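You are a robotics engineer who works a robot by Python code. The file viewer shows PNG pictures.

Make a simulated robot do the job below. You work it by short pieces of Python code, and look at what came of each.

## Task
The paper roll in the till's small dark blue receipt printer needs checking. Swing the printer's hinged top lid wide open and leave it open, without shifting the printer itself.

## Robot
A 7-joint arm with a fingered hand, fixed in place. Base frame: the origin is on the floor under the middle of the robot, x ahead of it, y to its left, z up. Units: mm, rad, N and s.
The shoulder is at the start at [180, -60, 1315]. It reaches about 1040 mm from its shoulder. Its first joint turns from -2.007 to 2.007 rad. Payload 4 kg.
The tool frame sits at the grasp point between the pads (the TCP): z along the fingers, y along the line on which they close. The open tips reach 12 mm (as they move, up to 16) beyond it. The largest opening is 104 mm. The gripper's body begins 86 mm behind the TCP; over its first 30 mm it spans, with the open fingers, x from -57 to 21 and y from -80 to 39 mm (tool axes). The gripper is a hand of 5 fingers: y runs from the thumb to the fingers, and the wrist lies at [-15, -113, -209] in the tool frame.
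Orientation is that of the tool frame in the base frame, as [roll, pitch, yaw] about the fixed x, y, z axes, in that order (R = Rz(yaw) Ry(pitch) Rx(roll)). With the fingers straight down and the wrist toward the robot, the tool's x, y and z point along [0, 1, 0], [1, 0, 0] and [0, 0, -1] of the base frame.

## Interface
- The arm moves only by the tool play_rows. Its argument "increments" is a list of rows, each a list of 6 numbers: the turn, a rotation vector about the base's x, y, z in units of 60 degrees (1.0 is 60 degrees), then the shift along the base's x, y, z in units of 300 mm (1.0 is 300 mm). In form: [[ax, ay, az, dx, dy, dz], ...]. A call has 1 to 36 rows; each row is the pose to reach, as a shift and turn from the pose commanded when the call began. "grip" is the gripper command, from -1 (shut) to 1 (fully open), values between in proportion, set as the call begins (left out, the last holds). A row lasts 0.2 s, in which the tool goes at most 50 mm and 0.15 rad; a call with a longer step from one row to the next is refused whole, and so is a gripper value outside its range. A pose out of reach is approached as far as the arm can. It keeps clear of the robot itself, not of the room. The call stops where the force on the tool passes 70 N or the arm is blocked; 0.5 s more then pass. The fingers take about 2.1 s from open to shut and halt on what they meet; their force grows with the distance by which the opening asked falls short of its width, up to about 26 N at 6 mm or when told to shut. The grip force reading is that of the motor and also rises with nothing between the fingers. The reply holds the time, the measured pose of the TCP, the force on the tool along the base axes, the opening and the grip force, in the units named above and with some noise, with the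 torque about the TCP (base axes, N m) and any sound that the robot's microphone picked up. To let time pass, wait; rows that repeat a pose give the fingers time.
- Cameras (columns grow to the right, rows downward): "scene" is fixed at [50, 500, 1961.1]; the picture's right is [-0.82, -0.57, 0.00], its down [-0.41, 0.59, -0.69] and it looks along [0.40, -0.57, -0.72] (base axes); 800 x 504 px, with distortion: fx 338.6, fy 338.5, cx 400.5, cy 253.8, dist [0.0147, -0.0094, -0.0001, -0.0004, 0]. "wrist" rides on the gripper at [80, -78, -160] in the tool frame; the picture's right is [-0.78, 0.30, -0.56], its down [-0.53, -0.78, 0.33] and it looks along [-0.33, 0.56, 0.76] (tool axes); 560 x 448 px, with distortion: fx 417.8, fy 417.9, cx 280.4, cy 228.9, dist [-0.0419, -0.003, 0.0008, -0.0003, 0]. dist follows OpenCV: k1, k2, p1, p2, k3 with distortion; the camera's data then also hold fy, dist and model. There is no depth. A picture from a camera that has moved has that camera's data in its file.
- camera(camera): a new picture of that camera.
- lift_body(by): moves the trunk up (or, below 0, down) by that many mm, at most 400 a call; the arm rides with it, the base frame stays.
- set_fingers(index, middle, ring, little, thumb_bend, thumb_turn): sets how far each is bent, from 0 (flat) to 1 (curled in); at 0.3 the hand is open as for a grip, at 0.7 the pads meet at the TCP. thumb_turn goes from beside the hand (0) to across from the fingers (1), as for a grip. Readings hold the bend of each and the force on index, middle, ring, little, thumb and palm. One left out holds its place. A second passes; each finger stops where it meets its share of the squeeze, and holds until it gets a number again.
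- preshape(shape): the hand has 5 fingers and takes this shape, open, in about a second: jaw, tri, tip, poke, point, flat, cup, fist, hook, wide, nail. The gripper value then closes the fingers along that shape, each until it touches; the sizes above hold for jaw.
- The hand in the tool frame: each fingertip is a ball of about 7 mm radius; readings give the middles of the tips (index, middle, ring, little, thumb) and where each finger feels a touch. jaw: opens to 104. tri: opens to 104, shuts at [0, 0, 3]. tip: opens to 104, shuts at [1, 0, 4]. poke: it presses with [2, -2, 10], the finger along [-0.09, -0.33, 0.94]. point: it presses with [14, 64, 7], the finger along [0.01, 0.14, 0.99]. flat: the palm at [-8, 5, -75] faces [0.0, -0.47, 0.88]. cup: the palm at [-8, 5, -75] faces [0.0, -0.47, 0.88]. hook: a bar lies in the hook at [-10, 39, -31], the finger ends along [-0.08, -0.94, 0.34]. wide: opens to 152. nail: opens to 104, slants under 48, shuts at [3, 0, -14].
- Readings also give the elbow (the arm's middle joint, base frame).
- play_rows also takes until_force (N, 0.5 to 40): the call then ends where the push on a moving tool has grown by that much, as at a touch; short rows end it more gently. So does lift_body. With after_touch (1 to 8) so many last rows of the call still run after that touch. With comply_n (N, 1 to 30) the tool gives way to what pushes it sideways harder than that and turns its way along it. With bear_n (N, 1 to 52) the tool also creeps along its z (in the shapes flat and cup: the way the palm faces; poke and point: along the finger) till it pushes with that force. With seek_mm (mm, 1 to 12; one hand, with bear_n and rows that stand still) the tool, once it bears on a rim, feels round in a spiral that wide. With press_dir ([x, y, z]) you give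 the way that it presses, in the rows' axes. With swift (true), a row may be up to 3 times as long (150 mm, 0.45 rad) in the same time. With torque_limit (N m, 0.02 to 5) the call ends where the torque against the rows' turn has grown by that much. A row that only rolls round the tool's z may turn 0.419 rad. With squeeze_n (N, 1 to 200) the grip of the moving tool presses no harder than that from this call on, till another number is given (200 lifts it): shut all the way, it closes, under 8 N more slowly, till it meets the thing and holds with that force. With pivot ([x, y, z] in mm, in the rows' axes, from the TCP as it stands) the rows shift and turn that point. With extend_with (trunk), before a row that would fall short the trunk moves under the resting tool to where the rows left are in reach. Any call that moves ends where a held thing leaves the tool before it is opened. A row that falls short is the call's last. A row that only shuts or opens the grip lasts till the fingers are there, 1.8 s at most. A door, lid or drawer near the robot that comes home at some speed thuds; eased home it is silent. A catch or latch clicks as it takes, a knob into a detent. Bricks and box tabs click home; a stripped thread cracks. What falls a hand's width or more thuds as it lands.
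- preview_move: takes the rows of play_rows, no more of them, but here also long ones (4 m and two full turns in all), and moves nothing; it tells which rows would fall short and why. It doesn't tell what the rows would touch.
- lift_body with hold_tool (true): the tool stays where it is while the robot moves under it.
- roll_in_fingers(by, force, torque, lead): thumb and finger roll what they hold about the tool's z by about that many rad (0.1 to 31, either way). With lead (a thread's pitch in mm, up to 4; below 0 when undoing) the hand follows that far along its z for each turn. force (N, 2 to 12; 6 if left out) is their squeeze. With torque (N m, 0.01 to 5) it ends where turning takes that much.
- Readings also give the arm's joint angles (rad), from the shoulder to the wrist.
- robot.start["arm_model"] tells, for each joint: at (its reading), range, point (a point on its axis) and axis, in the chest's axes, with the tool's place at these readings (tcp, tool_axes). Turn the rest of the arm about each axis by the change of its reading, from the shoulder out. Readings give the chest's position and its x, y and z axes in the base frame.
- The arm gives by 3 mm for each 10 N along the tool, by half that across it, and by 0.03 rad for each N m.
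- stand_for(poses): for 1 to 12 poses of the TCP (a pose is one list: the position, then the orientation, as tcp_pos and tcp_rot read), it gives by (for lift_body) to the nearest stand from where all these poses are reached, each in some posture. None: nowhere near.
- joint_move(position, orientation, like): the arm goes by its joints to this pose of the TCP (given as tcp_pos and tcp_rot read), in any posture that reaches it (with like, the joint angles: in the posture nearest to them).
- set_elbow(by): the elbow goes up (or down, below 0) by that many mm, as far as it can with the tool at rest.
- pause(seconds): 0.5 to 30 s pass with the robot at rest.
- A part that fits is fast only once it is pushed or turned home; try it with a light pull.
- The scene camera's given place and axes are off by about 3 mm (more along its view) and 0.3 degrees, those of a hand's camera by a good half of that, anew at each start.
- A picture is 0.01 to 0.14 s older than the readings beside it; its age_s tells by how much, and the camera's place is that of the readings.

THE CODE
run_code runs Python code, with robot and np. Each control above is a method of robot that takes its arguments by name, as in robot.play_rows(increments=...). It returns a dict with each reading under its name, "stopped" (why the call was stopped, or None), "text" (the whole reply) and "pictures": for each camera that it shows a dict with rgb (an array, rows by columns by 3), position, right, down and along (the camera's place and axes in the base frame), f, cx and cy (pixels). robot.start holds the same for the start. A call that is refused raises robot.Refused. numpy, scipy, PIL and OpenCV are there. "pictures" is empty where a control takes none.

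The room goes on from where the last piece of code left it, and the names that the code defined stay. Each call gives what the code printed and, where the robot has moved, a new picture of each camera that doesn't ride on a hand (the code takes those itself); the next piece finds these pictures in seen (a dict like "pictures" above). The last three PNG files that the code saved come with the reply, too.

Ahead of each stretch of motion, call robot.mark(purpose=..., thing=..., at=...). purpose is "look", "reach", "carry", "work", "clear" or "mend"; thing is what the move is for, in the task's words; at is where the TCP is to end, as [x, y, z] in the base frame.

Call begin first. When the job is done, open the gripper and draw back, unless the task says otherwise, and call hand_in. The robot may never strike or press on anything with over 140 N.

Request:
begin()

```text
The code runs in /workdir/runs/start0.
time: 0.0
tcp_pos: [669.3, -311.1, 1453.3]
tcp_rot: [-3.138, 0.0, 1.57]
contact_force: [-0.6, 0.9, -0.2]
torque: [0.0, 0.0, -0.04]
grip_width: 103.7
grip_force: 0.0
shape: jaw
bend: [0.3, 0.3, 0.3, 0.3, 0.3, 0.97]
finger forces: [0.1, 0.1, 0.0, 0.0, 0.1, 0.0]
fingertips: [[6.6, 57.9, 2.7], [-11.2, 58.8, 3.9], [-28.5, 59.3, -0.3], [-43.0, 57.2, -19.0], [0.3, -59.4, 1.6]]
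joint angles: [0.775, 0.11, 0.175, 1.749, 0.475, 0.789, -0.859]
elbow: [242.4, -113.2, 1731.0]
trunk travel left (down, up): [-850.0, 60.0]
chest position: [181.9, -2.9, 1314.3]
chest axes: [[1.0, -0.0002, -0.0013], [0.0002, 1.0, 0.0015], [0.0013, -0.0015, 1.0]]
at 0 s; pictures: scene
```

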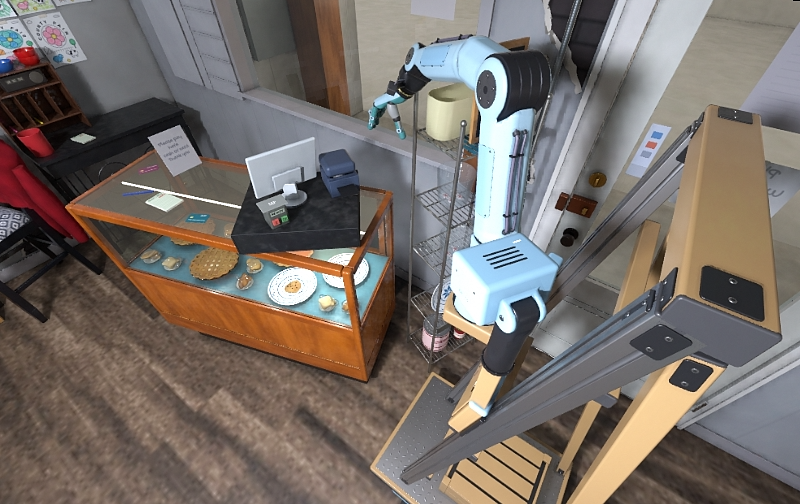

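```python
from PIL import Image
import cv2
print(robot.start.keys())
print(robot.start['arm_model'])
s=robot.camera(camera='scene'); w=robot.camera(camera='wrist')
S=s['pictures']['scene']; W=w['pictures']['wrist']
print({k:v for k,v in S.items() if k!='rgb'})
print({k:v for k,v in W.items() if k!='rgb'})
im=Image.fromarray(S['rgb']).crop((290,120,400,230)).resize((990,990),Image.BICUBIC); im.save('z.png')
Image.fromarray(W['rgb']).resize((1120,896),Image.BICUBIC).save('w.png')
```

```text
dict_keys(['stopped', 'text', 'time', 'tcp_pos', 'tcp_rot', 'contact_force', 'torque', 'grip_width', 'grip_force', 'shape', 'bend', 'finger forces', 'fingertips', 'joint angles', 'elbow', 'trunk travel left (down, up)', 'chest position', 'chest axes', 'pictures', 'arm_model'])
{'at': [0.7744, 0.10961, 0.17488, 1.74952, 0.47438, 0.78924, -0.85818], 'range': [[-1.95477, 1.95477], [-0.31416, 2.70526], [-2.56563, 2.56563], [0.03491, 2.56563], [-2.86234, 2.86234], [-2.00713, 2.00713], [-3.00197, 3.00197]], 'point': [[-1.6, -58.2, -99.5], [-1.7, -58.1, 0.5], [8.1, -67.6, 126.9], [63.8, -112.3, 417.8], [168.4, -184.0, 422.4], [371.5, -321.6, 350.5], [413.8, -321.7, 294.7]], 'axis': [[0.0013, -0.0015, -1.0], [0.6992, 0.7149, -0.0002], [0.077, -0.0751, 0.9942], [0.565, 0.8249, 0.0185], [0.7947, -0.538, -0.281], [0.6039, 0.6546, 0.4548], [0.6029, -0.0019, -0.7978]], 'slides': [False, False, False, False, False, False, False], 'tcp': [485.3, -307.0, 141.4], 'tool_axes': [[0.0003, 1.0, -0.0021], [1.0, -0.0003, 0.0014], [0.0014, -0.0021, -1.0]]}
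{'position': array([  50. ,  500. , 1961.1]), 'right': array([-0.8215, -0.5701,  0.    ]), 'down': array([-0.4105,  0.5915, -0.694 ]), 'along': array([ 0.3957, -0.5702, -0.72  ]), 'f': 338.6, 'cx': 400.5, 'cy': 253.8, 'fy': 338.5, 'dist': array([ 0.0147, -0.0094, -0.0001, -0.0004,  0.    ]), 'model': 'radial', 'age_s': 0.116}
{'position': array([ 592.2, -231.2, 1613.1]), 'right': array([ 0.2967, -0.7769,  0.5553]), 'down': array([-0.778 , -0.5339, -0.3312]), 'along': array([ 0.5538, -0.3338, -0.7629]), 'f': 417.8, 'cx': 280.4, 'cy': 228.9, 'fy': 417.9, 'dist': array([-0.0419, -0.003 ,  0.0008, -0.0003,  0.    ]), 'model': 'radial', 'age_s': 0.123}
at 0 s; pictures: z.png, w.png
```

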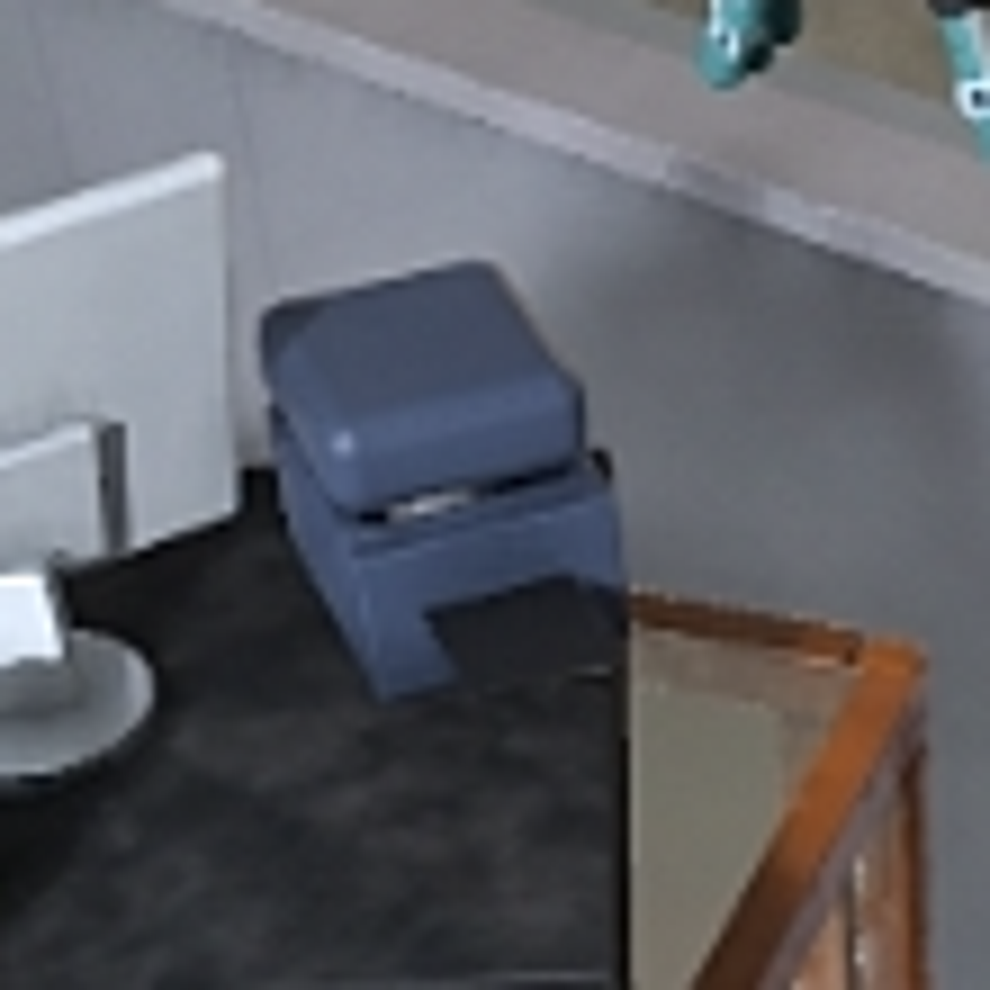

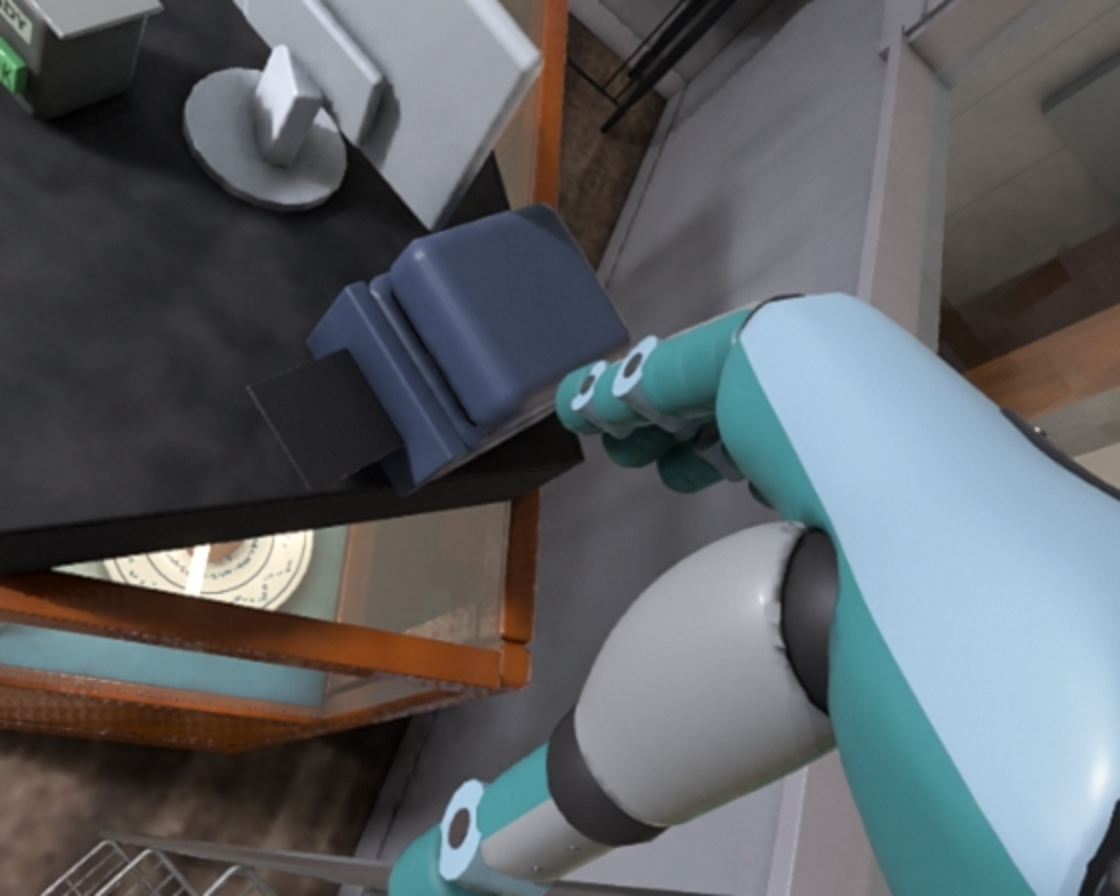

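```python
def avg(cam,n=8):
    ps=[robot.camera(camera=cam)['pictures'][cam] for _ in range(n)]
    P=dict(ps[-1]); P['rgb']=np.mean([p['rgb'].astype(float) for p in ps],0); return P
S0=avg('scene'); W0=avg('wrist')
def zoom(P,box,k,name,gam=0.7,grid=10,pts=None):
    x0,y0,x1,y1=box
    a=(np.clip(P['rgb'],0,255)/255.)**gam*255
    im=cv2.resize(a[y0:y1,x0:x1].astype(np.float32),None,fx=k,fy=k,interpolation=cv2.INTER_CUBIC).clip(0,255).astype(np.uint8).copy()
    if grid:
        for x in range((x0//grid+1)*grid,x1,grid):
            X=int((x-x0+.5)*k); cv2.line(im,(X,0),(X,8),(255,255,0),1); cv2.putText(im,str(x),(X-12,20),0,0.35,(255,255,0),1)
        for y in range((y0//grid+1)*grid,y1,grid):
            Y=int((y-y0+.5)*k); cv2.line(im,(0,Y),(8,Y),(255,255,0),1); cv2.putText(im,str(y),(10,Y+4),0,0.35,(255,255,0),1)
    if pts is not None:
        for p in pts:
            cv2.circle(im,(int((p[0]-x0+.5)*k),int((p[1]-y0+.5)*k)),3,(255,0,0),-1)
    Image.fromarray(im).save(name)
zoom(S0,(305,140,375,210),14,'z.png')
zoom(W0,(110,80,330,270),5,'w.png')
def ray(P,u,v):
    K=np.array([[P['f'],0,P['cx']],[0,P['fy'],P['cy']],[0,0,1]])
    x,y=cv2.undistortPoints(np.array([[[u,v]]],float),K,np.array(P['dist']))[0,0]
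    d=x*P['right']+y*P['down']+P['along']; return np.array(P['position'],float),d/np.linalg.norm(d)
def proj(P,X):
    X=np.atleast_2d(X)-P['position']; c=np.stack([X@P['right'],X@P['down'],X@P['along']],1)
    K=np.array([[P['f'],0,P['cx']],[0,P['fy'],P['cy']],[0,0,1]])
    return cv2.projectPoints(c,np.zeros(3),np.zeros(3),K,np.array(P['dist']))[0][:,0]
def tri(*obs):
    A=np.zeros((3,3));b=np.zeros(3);rs=[]
    for P,u,v in obs:
        o,d=ray(P,u,v);M=np.eye(3)-np.outer(d,d);A+=M;b+=M@o;rs.append((o,M))
    X=np.linalg.solve(A,b);return X.round(1),[round(float(np.linalg.norm(M@(X-o))),1) for o,M in rs]
def onz(P,u,v,z):
    o,d=ray(P,u,v);return (o+d*(z-o[2])/d[2]).round(1)
```

```text
at 0 s; pictures: z.png, w.png
```

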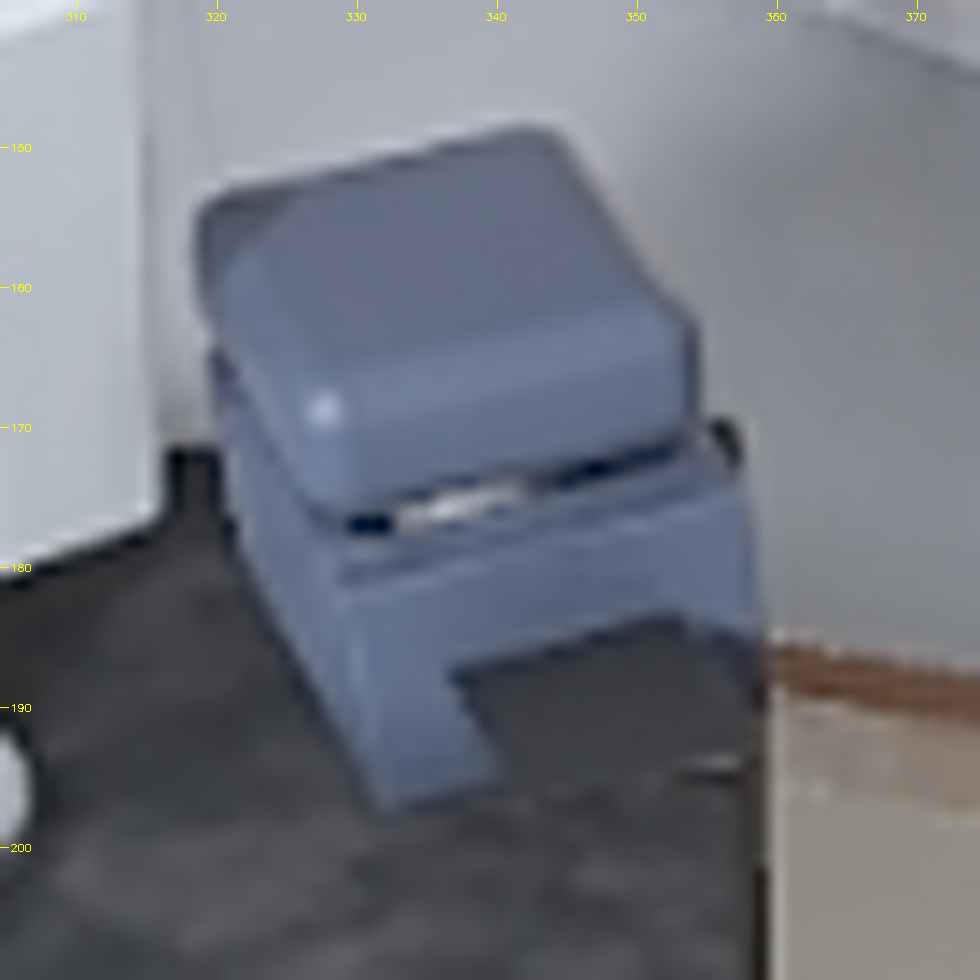

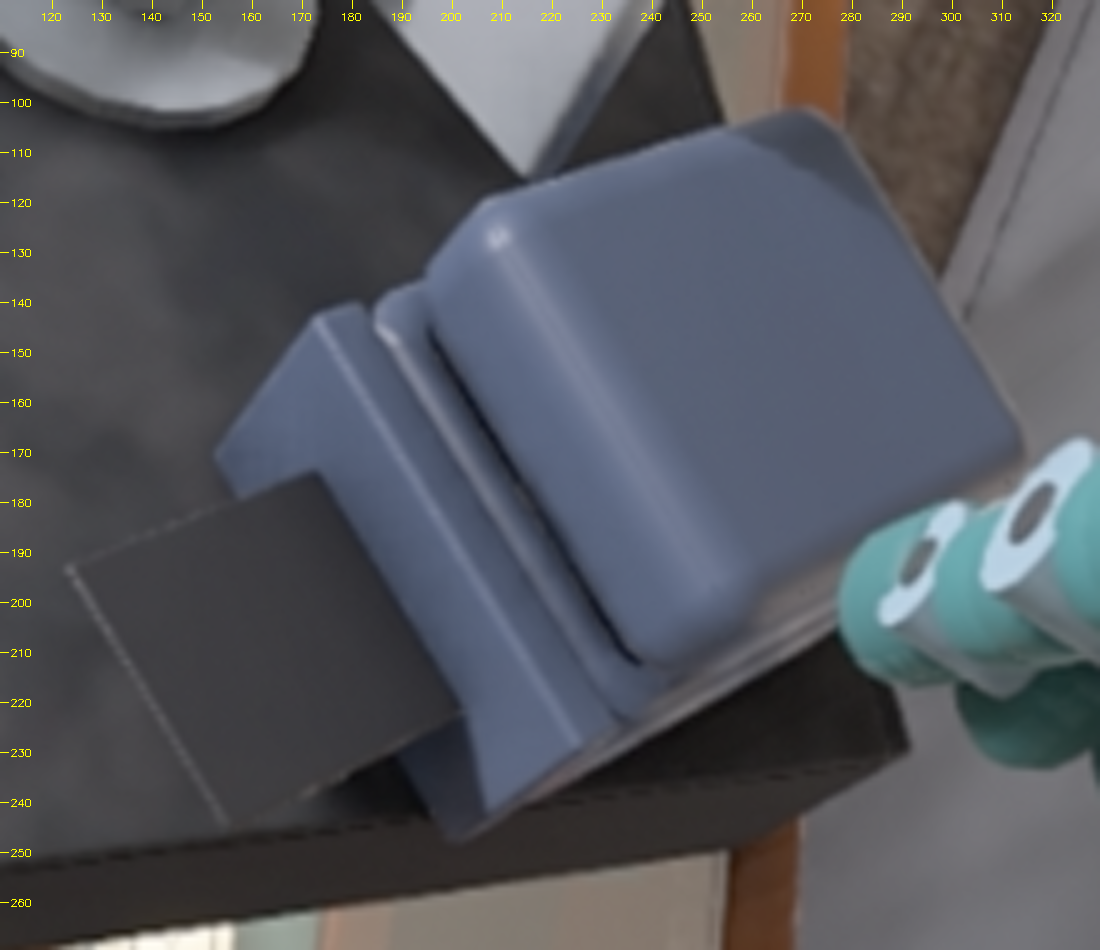

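```python
C={'botFL':((332.3,197.3),(152.7,170.7)),'topFL':((329.5,182),(173.5,143.5)),'trayBL':((336.5,187.7),(173,173.7)),'trayBR':((353,183.5),(203,222)),'trayFR':((358,194),(155,245)),
'lidFL':((327.5,168.7),(209,126.7)),'scrBR':((316,177),(215,115)),'topFR':((357.3,174.5),(225.5,230)),'lidBL':((319.5,153.8),(273,102.5)),'lidBR':((343.5,149),(313,168)),
'gapL':((329.5,176.7),(195.5,145)),'gapR':((353,171.5),(237.5,212)),'lidFR':((352.5,162.5),(255,197)),'scrTR':((313.5,137.5),(268,28)),'tillBR':((357,169.7),(291,229))}
for k,(a,b) in C.items(): print(k,*tri((S0,*a),(W0,*b)))
zoom(S0,(220,120,410,270),5,'z.png',grid=20)
zoom(W0,(0,0,330,300),3,'w.png',grid=20)
```

```text
botFL [ 890.5 -241.4 1152.5] [1.3, 1.3]
topFL [ 891.4 -242.1 1222.5] [1.7, 1.7]
trayBL [ 878.7 -261.3 1190.7] [1.9, 1.9]
trayBR [ 844.7 -319.4 1191.2] [1.5, 1.5]
trayFR [ 791.8 -285.4 1183.2] [1.6, 1.6]
lidFL [ 910.2 -261.9 1262. ] [3.3, 3.3]
scrBR [ 994.1 -267.1 1192.2] [2.0, 2.0]
topFR [ 832.2 -337.9 1226.4] [2.9, 2.9]
lidBL [ 997.3 -311.5 1271.3] [3.9, 3.9]
lidBR [ 943.3 -390.9 1274.8] [2.2, 2.2]
gapL [ 906.7 -262.5 1227.6] [4.0, 4.0]
gapR [ 858.3 -341.4 1229. ] [1.7, 1.7]
lidFR [ 856.3 -340.3 1270.7] [0.1, 0.1]
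scrTR [ 942.4 -250.4 1381.7] [2.7, 2.7]
tillBR [ 936.3 -447.4 1155. ] [0.7, 0.7]
at 0 s; pictures: z.png, w.png
```

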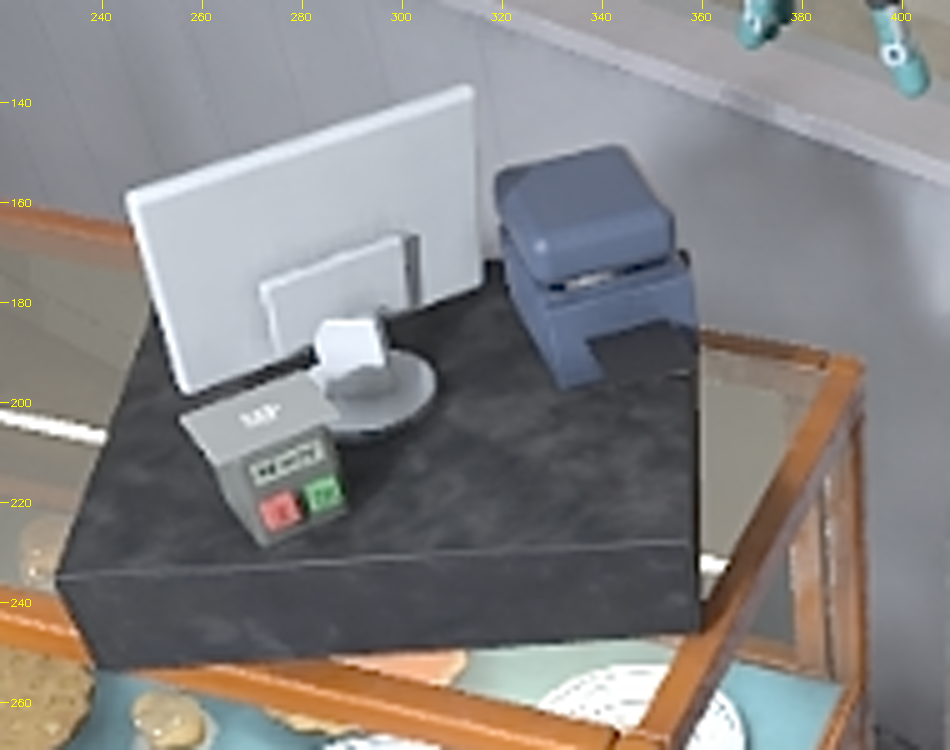

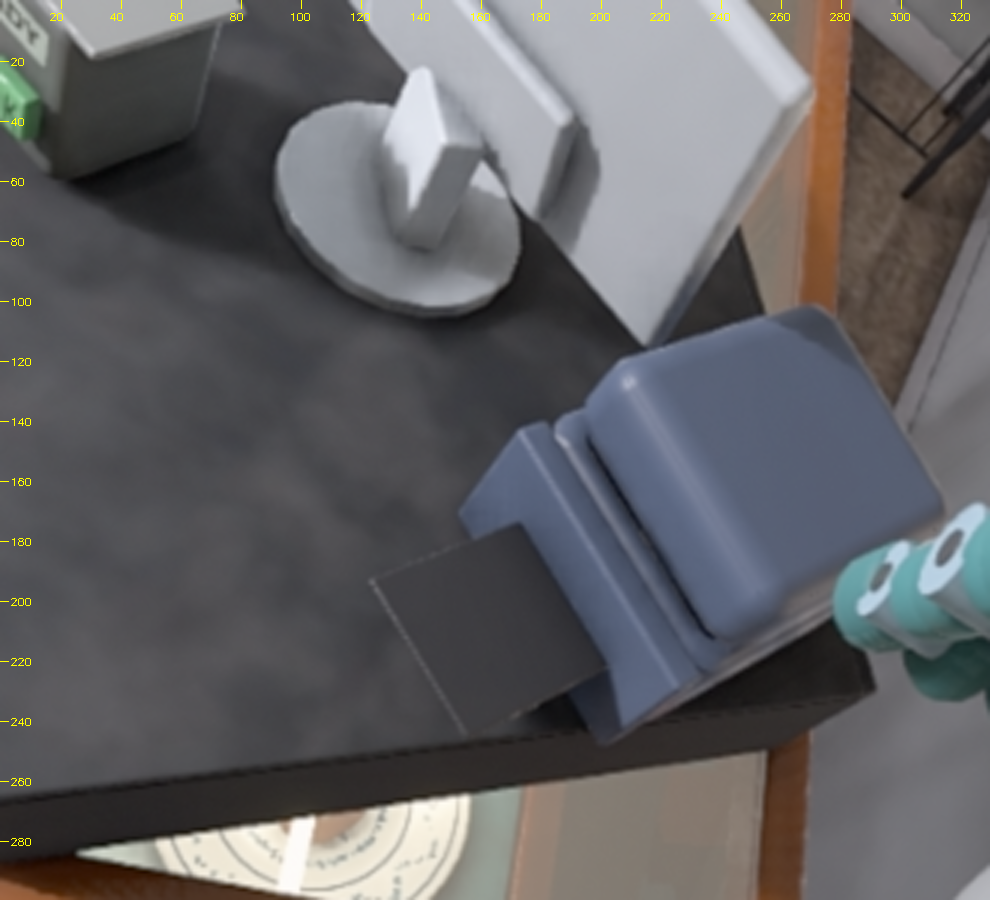

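```python
from scipy.spatial.transform import Rotation as Rot
# direction of the front edges from the wrist picture (level lines)
for nm,a,b,z in [('topfront',(173.5,143.5),(225.5,230),1224),('traytip',(123.5,193.3),(155,245),1186),('trayback',(173,173.7),(203,222),1191),('lidback',(281,110),(312,162),1272),('lidleft',(215,117),(262,103.5),1272),('trayleft',(123.5,193.3),(173,173.7),1190)]:
    A=onz(W0,*a,z);B=onz(W0,*b,z);d=B-A;print(nm,A,B,np.degrees(np.arctan2(d[1],d[0])).round(1),np.linalg.norm(d).round(1))
for nm,p in [('tillFR',(359,228)),('tillFL',(231,235)),('term',(273,228)),('term2',(288,222))]: print(nm,onz(S0,*p,1153))
yaw=np.radians(-31.5); U=np.array([np.cos(yaw),np.sin(yaw),0]);V=np.array([-np.sin(yaw),np.cos(yaw),0]);Z=np.array([0,0,1.]);O=np.array([861.8,-290,0])
def B2P(X): X=np.array(X)-O; return np.array([X@U,X@V,X@Z]).round(1)
def P2B(u,v,z): return O+u*U+v*V+z*Z
for k,(a,b) in C.items(): print(k,B2P(tri((S0,*a),(W0,*b))[0]))
```

```text
topfront [ 888.3 -242.5 1224. ] [ 830.6 -339.6 1224. ] -120.7 112.9
traytip [ 822.2 -228.7 1186. ] [ 789.  -285.7 1186. ] -120.2 66.0
trayback [ 876.4 -261.8 1191. ] [ 843.2 -319.9 1191. ] -119.7 66.9
lidback [ 989.  -324.4 1272. ] [ 950.3 -388.1 1272. ] -121.3 74.5
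lidleft [ 913.3 -261.7 1272. ] [ 976.8 -299.9 1272. ] -31.0 74.1
trayleft [ 820.  -228.7 1190. ] [ 877.  -261.9 1190. ] -30.2 66.0
tillFR [ 689.1 -160.7 1153. ]
tillFL [1031.8  122.3 1153. ]
term [ 940.8   14.3 1153. ]
term2 [ 921.8  -38.7 1153. ]
botFL [-9.0000e-01  5.6400e+01  1.1525e+03]
topFL [2.0000e-01 5.6300e+01 1.2225e+03]
trayBL [-6.0000e-01  3.3300e+01  1.1907e+03]
trayBR [ 8.0000e-01 -3.4000e+01  1.1912e+03]
trayFR [ -62.1  -32.7 1183.2]
lidFL [  26.6   49.2 1262. ]
scrBR [ 100.8   88.7 1192.2]
topFR [-2.0000e-01 -5.6300e+01  1.2264e+03]
lidBL [ 126.8   52.5 1271.3]
lidBR [ 122.2  -43.4 1274.8]
gapL [  23.9   46.9 1227.6]
gapR [  23.9  -45.7 1229. ]
lidFR [  21.6  -45.8 1270.7]
scrTR [  48.    75.9 1381.7]
tillBR [ 145.8  -95.3 1155. ]
at 0 s; pictures: none, as the robot has not moved
```

```python
from scipy.spatial import ConvexHull
from scipy.optimize import least_squares
yaw=np.radians(-30.6); U=np.array([np.cos(yaw),np.sin(yaw),0]);V=np.array([-np.sin(yaw),np.cos(yaw),0]);O=np.array([859.6,-291,0])
g=np.random.default_rng(0); 
i=np.arange(600)+.5; ph=np.arccos(1-2*i/600); th=np.pi*(1+5**.5)*i; SPH=np.stack([np.cos(th)*np.sin(ph),np.sin(th)*np.sin(ph),np.cos(ph)],1)
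def rbox(u0,u1,v0,v1,z0,z1,r,tilt=0,H=None):
    c=np.where(SPH>0,[u1-r,v1-r,z1-r],[u0+r,v0+r,z0+r])+r*SPH
    if H is None: H=(u1,z0)
    du=c[:,0]-H[0];dz=c[:,2]-H[1];ct,st=np.cos(tilt),np.sin(tilt)
    u=H[0]+du*ct+dz*st; z=H[1]-du*st+dz*ct
    return O+np.outer(u,U)+np.outer(c[:,1],V)+np.outer(z,Z)
def sd(P,X,pts):
    q=proj(P,X);h=ConvexHull(q);return (np.array(pts)@h.equations[:,:2].T+h.equations[:,2]).max(1)
def zp(box,k,pts): return [(box[0]+x/k-.5,box[1]+y/k-.5) for x,y in pts]
Wp=zp((110,80),5,[(426,275),(450,238),(485,200),(600,160),(700,130),(780,110),(810,107),(838,128),(900,225),(980,360),(1022,432),(1018,462),(445,345),(530,490),(620,643),(650,666),(690,660)])
Sp=zp((305,140),14,[(197,230),(215,195),(350,163),(500,128),(545,132),(620,225),(695,325),(697,400),(680,438),(580,462),(400,503),(350,512),(305,490),(250,400),(205,300)])
def res(p): 
    X=rbox(*p[:8]); return np.r_[sd(W0,X,Wp)*1.1,sd(dict(S0,cx=S0['cx']+p[8],cy=S0['cy']+p[9]),X,Sp)*3.0,p[8]*.7,p[9]*.7]
r=least_squares(res,[20,130,-52,52,1231,1273,8,0,0,0],diff_step=None,x_scale=[1,1,1,1,1,1,1,.01,.3,.3])
print(r.x.round(2),np.abs(r.fun).max(),r.fun.round(1))
X=rbox(*r.x[:8])
q=proj(W0,X);zoom(W0,(110,80,330,270),5,'w.png',pts=q[ConvexHull(q).vertices])
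q=proj(S0,X)+r.x[8:];zoom(S0,(305,140,375,210),14,'z.png',pts=q[ConvexHull(q).vertices])
```

```text
[ 2.43600e+01  1.48170e+02 -5.16200e+01  6.24400e+01  1.21376e+03
  1.26162e+03  1.50100e+01  1.00000e-02  6.00000e-02 -2.50000e+00] 1.7524268014176012 [-0.4 -0.5 -0.7  0.2  0.5 -0.2  0.5 -0.2  0.2 -0.1  0.1 -0.8 -0.4  0.1
  0.6  0.8 -0.9 -0.3  0.5  0.1  0.6 -0.7 -0.8  1.4  0.3  1.1 -0.2 -0.8
 -0.9  0.2  1.1  0.1  0.  -1.8]
at 0 s; pictures: w.png, z.png
```

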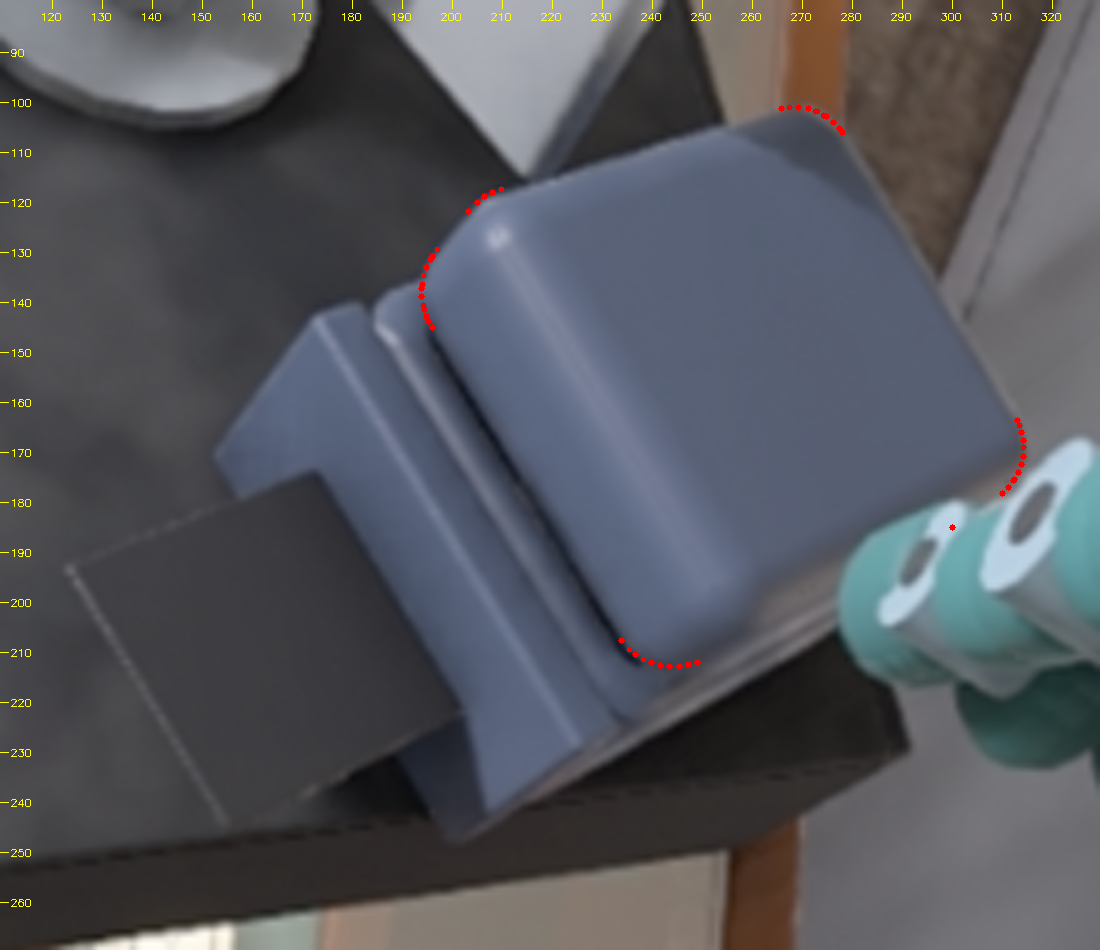

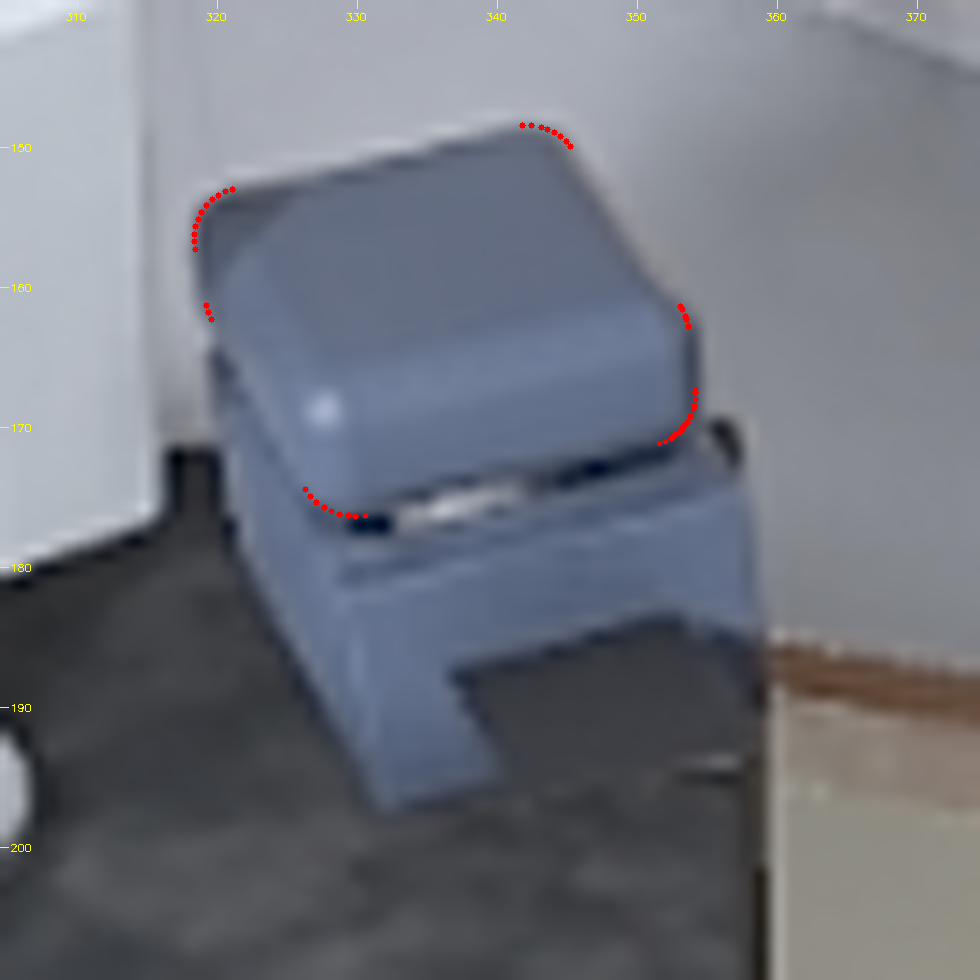

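```python
def Rtool(pitch,yw=yaw):
    # pitch: tool z below the horizontal, heading yw
    h=np.array([np.cos(yw),np.sin(yw),0]); p=np.radians(pitch)
    z=h*np.cos(p)-Z*np.sin(p); y=h*np.sin(p)+Z*np.cos(p); return np.stack([np.cross(y,z),y,z],1)
robot.mark(purpose='reach',thing="printer's top lid",at=(P2B(15,0,1238)-Rtool(75)@np.array([14,100,-18])).round().tolist())
r=robot.preshape(shape='point'); print(r['text'])
w=robot.camera(camera='wrist')['pictures']['wrist'];Image.fromarray(w['rgb']).resize((1120,896),Image.BICUBIC).save('w.png')
```

```text
time: 1.6
tcp_pos: [669.6, -310.8, 1453.2]
tcp_rot: [-3.138, -0.001, 1.57]
contact_force: [0.0, -0.3, -0.4]
torque: [0.03, -0.02, -0.02]
grip_width: 0.1
grip_force: 0.1
shape: point
bend: [0.28, 0.96, 0.98, 0.95, 1.0, 0.6]
finger forces: [0.1, 0.0, 0.0, 0.0, 0.0, 0.1]
fingertips: [[13.9, 61.1, 2.5], [-10.4, -7.9, -52.2], [-26.0, -9.9, -59.2], [-37.5, -11.1, -60.4], [17.7, 32.8, -26.9]]
joint angles: [0.773, 0.11, 0.175, 1.749, 0.473, 0.791, -0.857]
elbow: [242.4, -113.2, 1731.0]
trunk travel left (down, up): [-850.0, 60.0]
chest position: [181.9, -2.8, 1314.3]
chest axes: [[1.0, 0.0, -0.0013], [0.0, 1.0, 0.0015], [0.0013, -0.0015, 1.0]]
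at 2 s; pictures: scene, w.png
```

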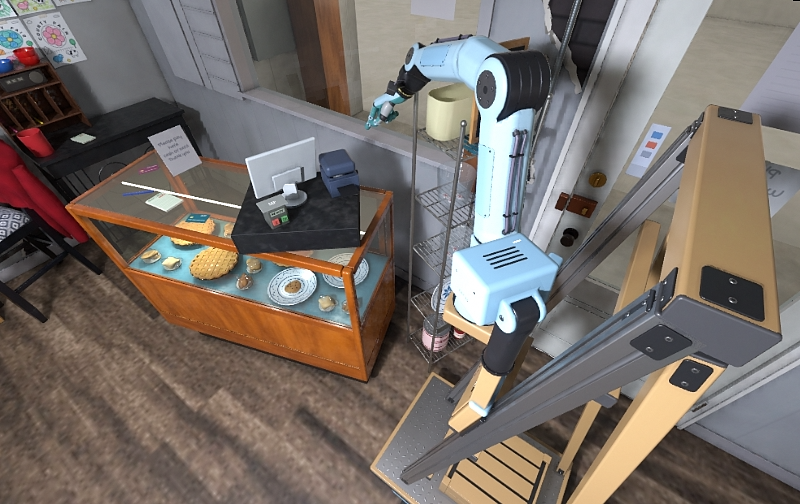

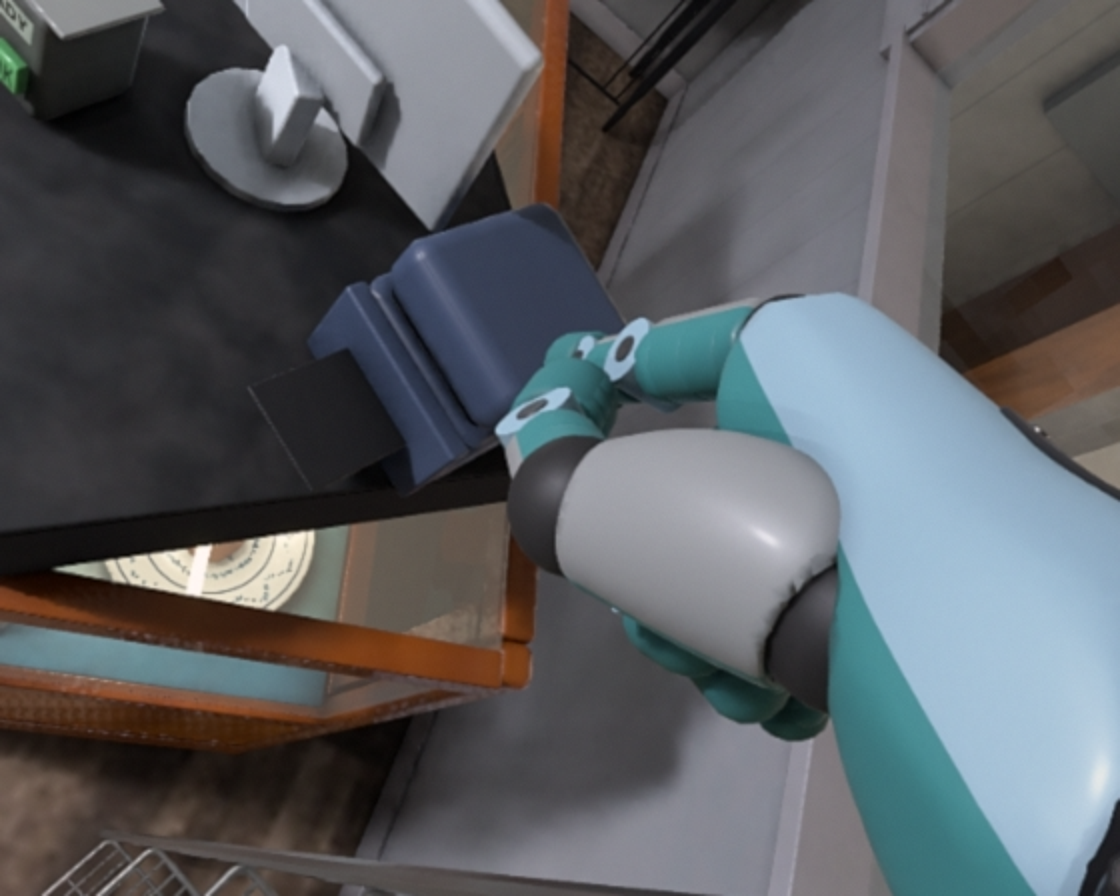

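```python
r=robot.set_fingers(index=0.0); print(r['text'])
w=robot.camera(camera='wrist')['pictures']['wrist'];Image.fromarray(w['rgb']).resize((1120,896),Image.BICUBIC).save('w.png')
zoom(avg('scene',4),(340,40,460,150),8,'z.png')
```

```text
time: 3.8
tcp_pos: [667.9, -310.4, 1453.5]
tcp_rot: [-3.138, -0.001, 1.57]
contact_force: [0.2, -0.3, 0.5]
mean force: [0.01, -0.07, -0.21]
torque: [0.02, -0.02, 0.02]
grip_width: 41.9
grip_force: 0.0
shape: fingers
bend: [0.09, 1.0, 1.0, 0.99, 0.98, 0.87]
finger forces: [0.0, 0.0, 0.0, 0.0, 0.0, 0.0]
fingertips: [[11.0, 85.0, -13.7], [-10.5, -7.2, -57.2], [-24.7, -9.4, -63.2], [-37.5, -10.3, -66.2], [17.6, 30.8, -26.8]]
joint angles: [0.773, 0.106, 0.175, 1.752, 0.475, 0.792, -0.857]
elbow: [245.7, -113.4, 1732.3]
trunk travel left (down, up): [-850.0, 60.0]
chest position: [181.9, -2.8, 1314.3]
chest axes: [[1.0, 0.0, -0.0013], [0.0, 1.0, 0.0014], [0.0013, -0.0014, 1.0]]
at 4 s; pictures: scene, w.png, z.png
```

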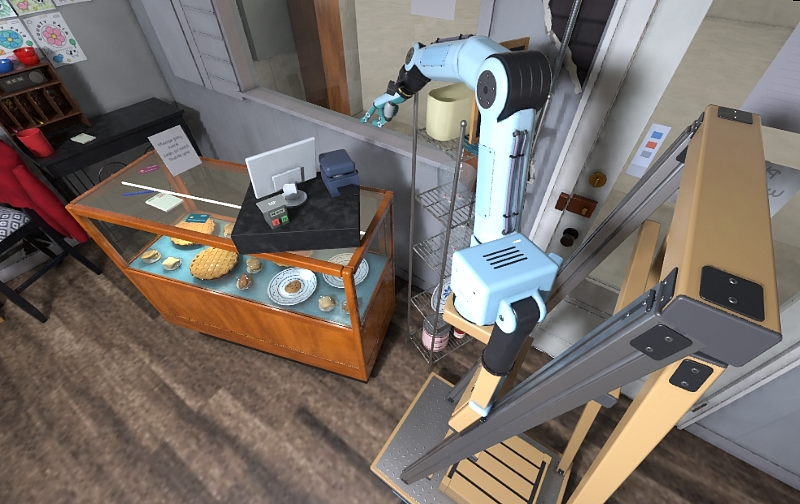

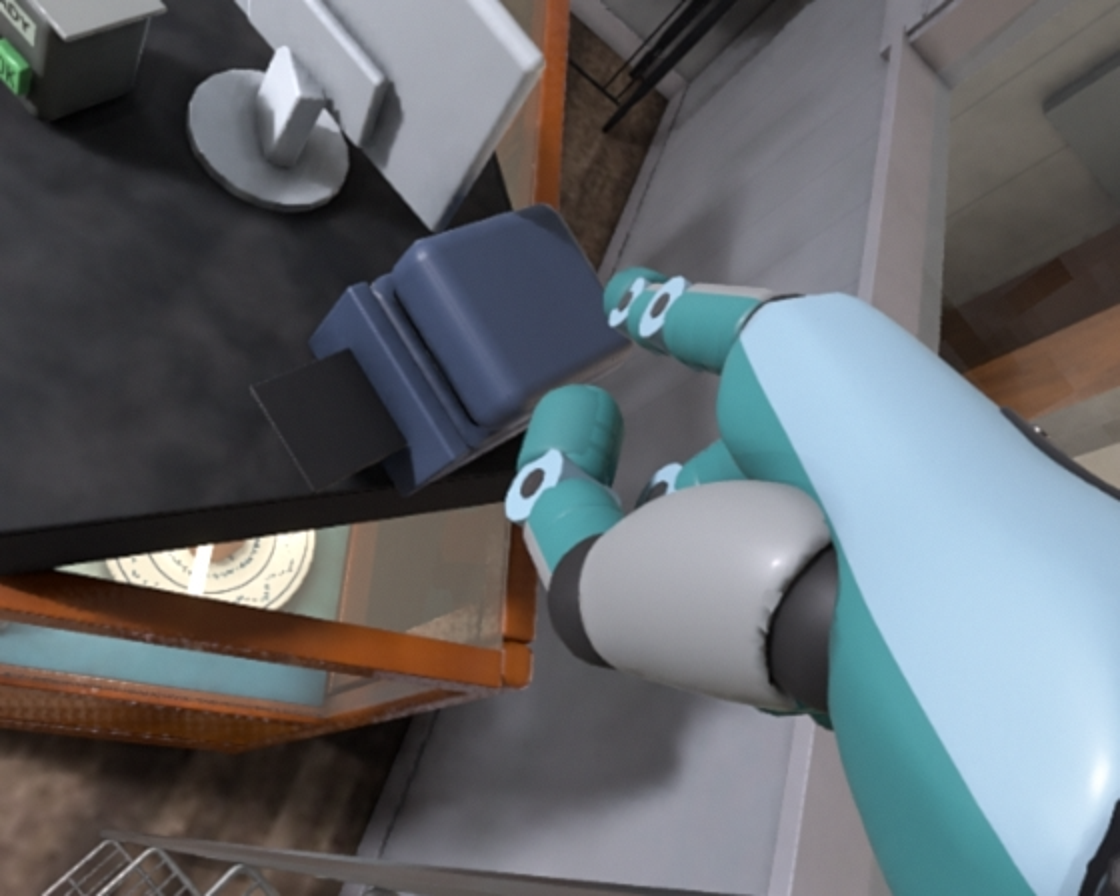

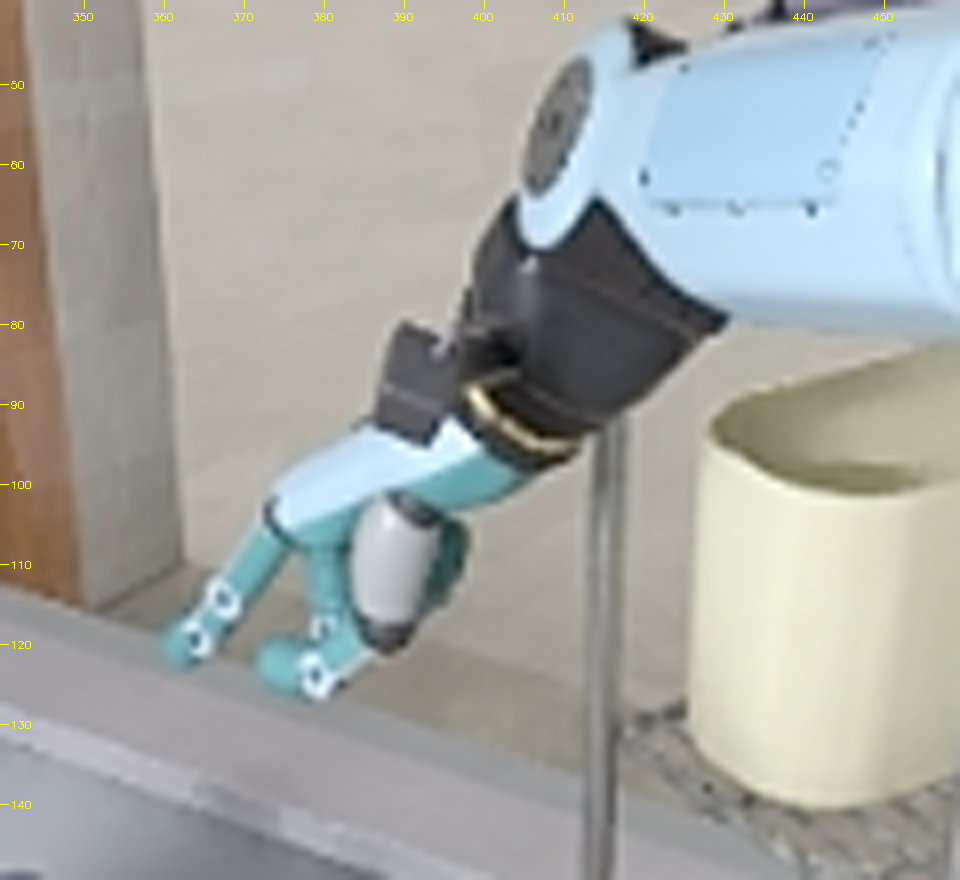

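```python
st=robot.camera(camera='scene'); print(st['text'])
S1=avg('scene',3);W1=avg('wrist',3)
def pose(r): return np.array(r['tcp_pos'],float),Rot.from_euler('xyz',r['tcp_rot']).as_matrix()
p0,R0=pose(st)
for k,a,b in [('PIP',(367.5,114.5),(330,152)),('DIP',(364,119),(313,150)),('thIP',(379,124),(267,242)),('MCP',(374,103.5),(378,155)),('thMCP',(387,118.5),(288,300))]:
    X,e=tri((S1,*a),(W1,*b));print(k,(R0.T@(X-p0)).round(1),e)
for i,t in enumerate(st['fingertips']): print(i,proj(S1,p0+R0@np.array(t)).round(1),proj(W1,p0+R0@np.array(t)).round(1))
```

```text
taken
Traceback (most recent call last):
  File "code8", line 5, in <module>
    p0,R0=pose(st)
          ~~~~^^^^
  File "code8", line 4, in pose
    def pose(r): return np.array(r['tcp_pos'],float),Rot.from_euler('xyz',r['tcp_rot']).as_matrix()
                                 ~^^^^^^^^^^^
KeyError: 'tcp_pos'
at 4 s; pictures: none, as the robot has not moved
```

```python
st=r
p0,R0=pose(st)
for k,a,b in [('PIP',(367.5,114.5),(330,152)),('DIP',(364,119),(313,150)),('thIP',(379,124),(267,242)),('MCP',(374,103.5),(378,155)),('thMCP',(387,118.5),(288,300))]:
    X,e=tri((S1,*a),(W1,*b));print(k,(R0.T@(X-p0)).round(1),e)
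for i,t in enumerate(st['fingertips']): print(i,proj(S1,p0+R0@np.array(t)).round(1),proj(W1,p0+R0@np.array(t)).round(1))
zoom(W1,(240,110,400,320),5,'w.png',pts=[proj(W1,p0+R0@np.array(t))[0] for t in st['fingertips']])
TIP=np.array(st['fingertips'][0])
def rows_for(p0,R0,poses):
    return [list(np.r_[Rot.from_matrix(R@R0.T).as_rotvec()/(np.pi/3),(p-p0)/300].round(5)) for p,R in poses]
def tcp_for(tip,pitch): R=Rtool(pitch); return tip-R@TIP,R
def path(p0,R0,p1,R1,n):
    rv=Rot.from_matrix(R1@R0.T).as_rotvec(); out=[]
    for i in range(1,n+1):
        s=i/n; s=s*s*(3-2*s); out.append((p0+(p1-p0)*s,Rot.from_rotvec(rv*s).as_matrix()@R0))
    return out
p1,R1=tcp_for(P2B(-20,-3,1255),72); print(p1)
print(robot.preview_move(increments=rows_for(p0,R0,path(p0,R0,p1,R1,12)))['text'])
for pt in (95,105,115):
    p2,R2=tcp_for(P2B(150,-3,1330),pt)
    print(pt,robot.preview_move(increments=rows_for(p0,R0,[(p1,R1),(p2,R2)]))['text'])
```

```text
PIP [ 26.2  47.4 -56.4] [1.4, 1.4]
DIP [ 25.1  63.4 -37.7] [1.8, 1.8]
thIP [ 31.4   1.9 -42.1] [0.4, 0.4]
MCP [ 32.8  13.  -98.1] [2.9, 2.9]
thMCP [ 27.8 -25.9 -64.6] [0.7, 0.7]
0 [[362.6 123.5]] [[316.7 156.9]]
1 [[389.4 114.7]] [[374.  311.8]]
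2 [[392.6 111.3]] [[413.  332.6]]
3 [[395.3 108.9]] [[442.7 349.4]]
4 [[374.4 124.7]] [[293.7 218. ]]
[ 769.3203426  -253.87379539 1215.7040812 ]
every row is in reach
fingertips at the last pose, as now bent (base frame): [[841.0, -283.0, 1256.0], [743.0, -249.0, 1269.0], [732.0, -260.0, 1274.0], [725.0, -270.0, 1276.0], [797.0, -249.0, 1252.0]]
95 every row is in reach
fingertips at the last pose, as now bent (base frame): [[987.0, -369.0, 1331.0], [901.0, -343.0, 1382.0], [892.0, -355.0, 1389.0], [885.0, -365.0, 1392.0], [946.0, -336.0, 1349.0]]
105 every row is in reach
fingertips at the last pose, as now bent (base frame): [[987.0, -369.0, 1331.0], [910.0, -348.0, 1397.0], [902.0, -360.0, 1403.0], [895.0, -371.0, 1406.0], [949.0, -338.0, 1358.0]]
115 would fall short: row 2 (row 2: the arm is stretched; short by 5.0 mm and 0.017 rad; the last pose is in reach with the trunk moved by 50.0 mm; with extend_with the robot looks for a place from which the rows are in reach)
fingertips at the last pose, as now bent (base frame): [[987.0, -369.0, 1331.0], [921.0, -354.0, 1409.0], [913.0, -367.0, 1416.0], [908.0, -378.0, 1419.0], [954.0, -341.0, 1366.0]]
at 4 s; pictures: scene, w.png
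```

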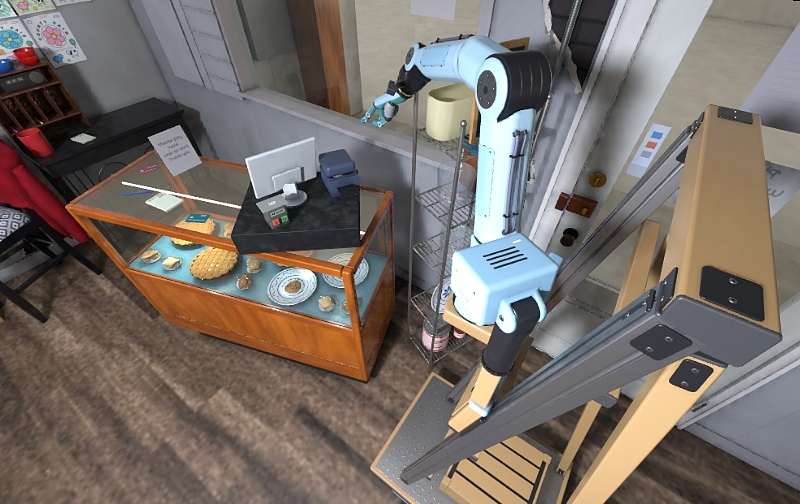

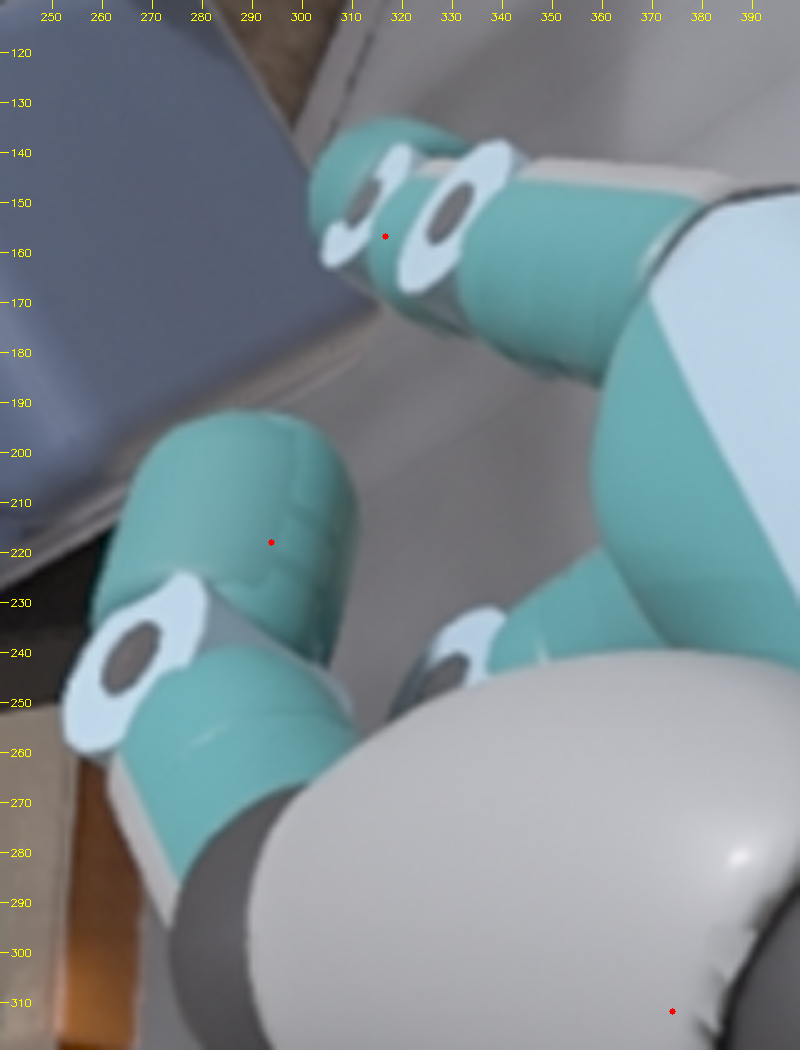

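```python
for nm,foot,top in [('p1',(431,367),(463,122)),('p2',(409,338),(417,92))]:
    F=onz(S0,*foot,0); o,d=ray(S0,*top); t=((F-o)[:2]@d[:2])/(d[:2]@d[:2]); print(nm,F,(o+t*d).round())
zoom(S0,(380,60,540,400),3,'z.png',grid=20)
p1,R1=tcp_for(P2B(-18,-3,1248),62); print(p1, 'wrist',p1+R1@np.array([-15,-113,-209]),'cam',p1+R1@np.array([80,-78,-160]))
print(robot.preview_move(increments=rows_for(p0,R0,path(p0,R0,p1,R1,12)))['text'])
```

```text
p1 [ 430.6 -373.6    0. ] [ 438. -370. 1528.]
p2 [ 650.  -461.3    0. ] [ 652. -460. 1536.]
[ 777.91699162 -258.95783944 1195.99853514] wrist [ 599.94686293 -171.13342295 1327.48429545] cam [ 694.70605228 -116.80396461 1300.6513681 ]
every row is in reach
fingertips at the last pose, as now bent (base frame): [[843.0, -284.0, 1249.0], [744.0, -250.0, 1244.0], [733.0, -261.0, 1248.0], [725.0, -270.0, 1251.0], [800.0, -250.0, 1236.0]]
at 4 s; pictures: scene, z.png
```

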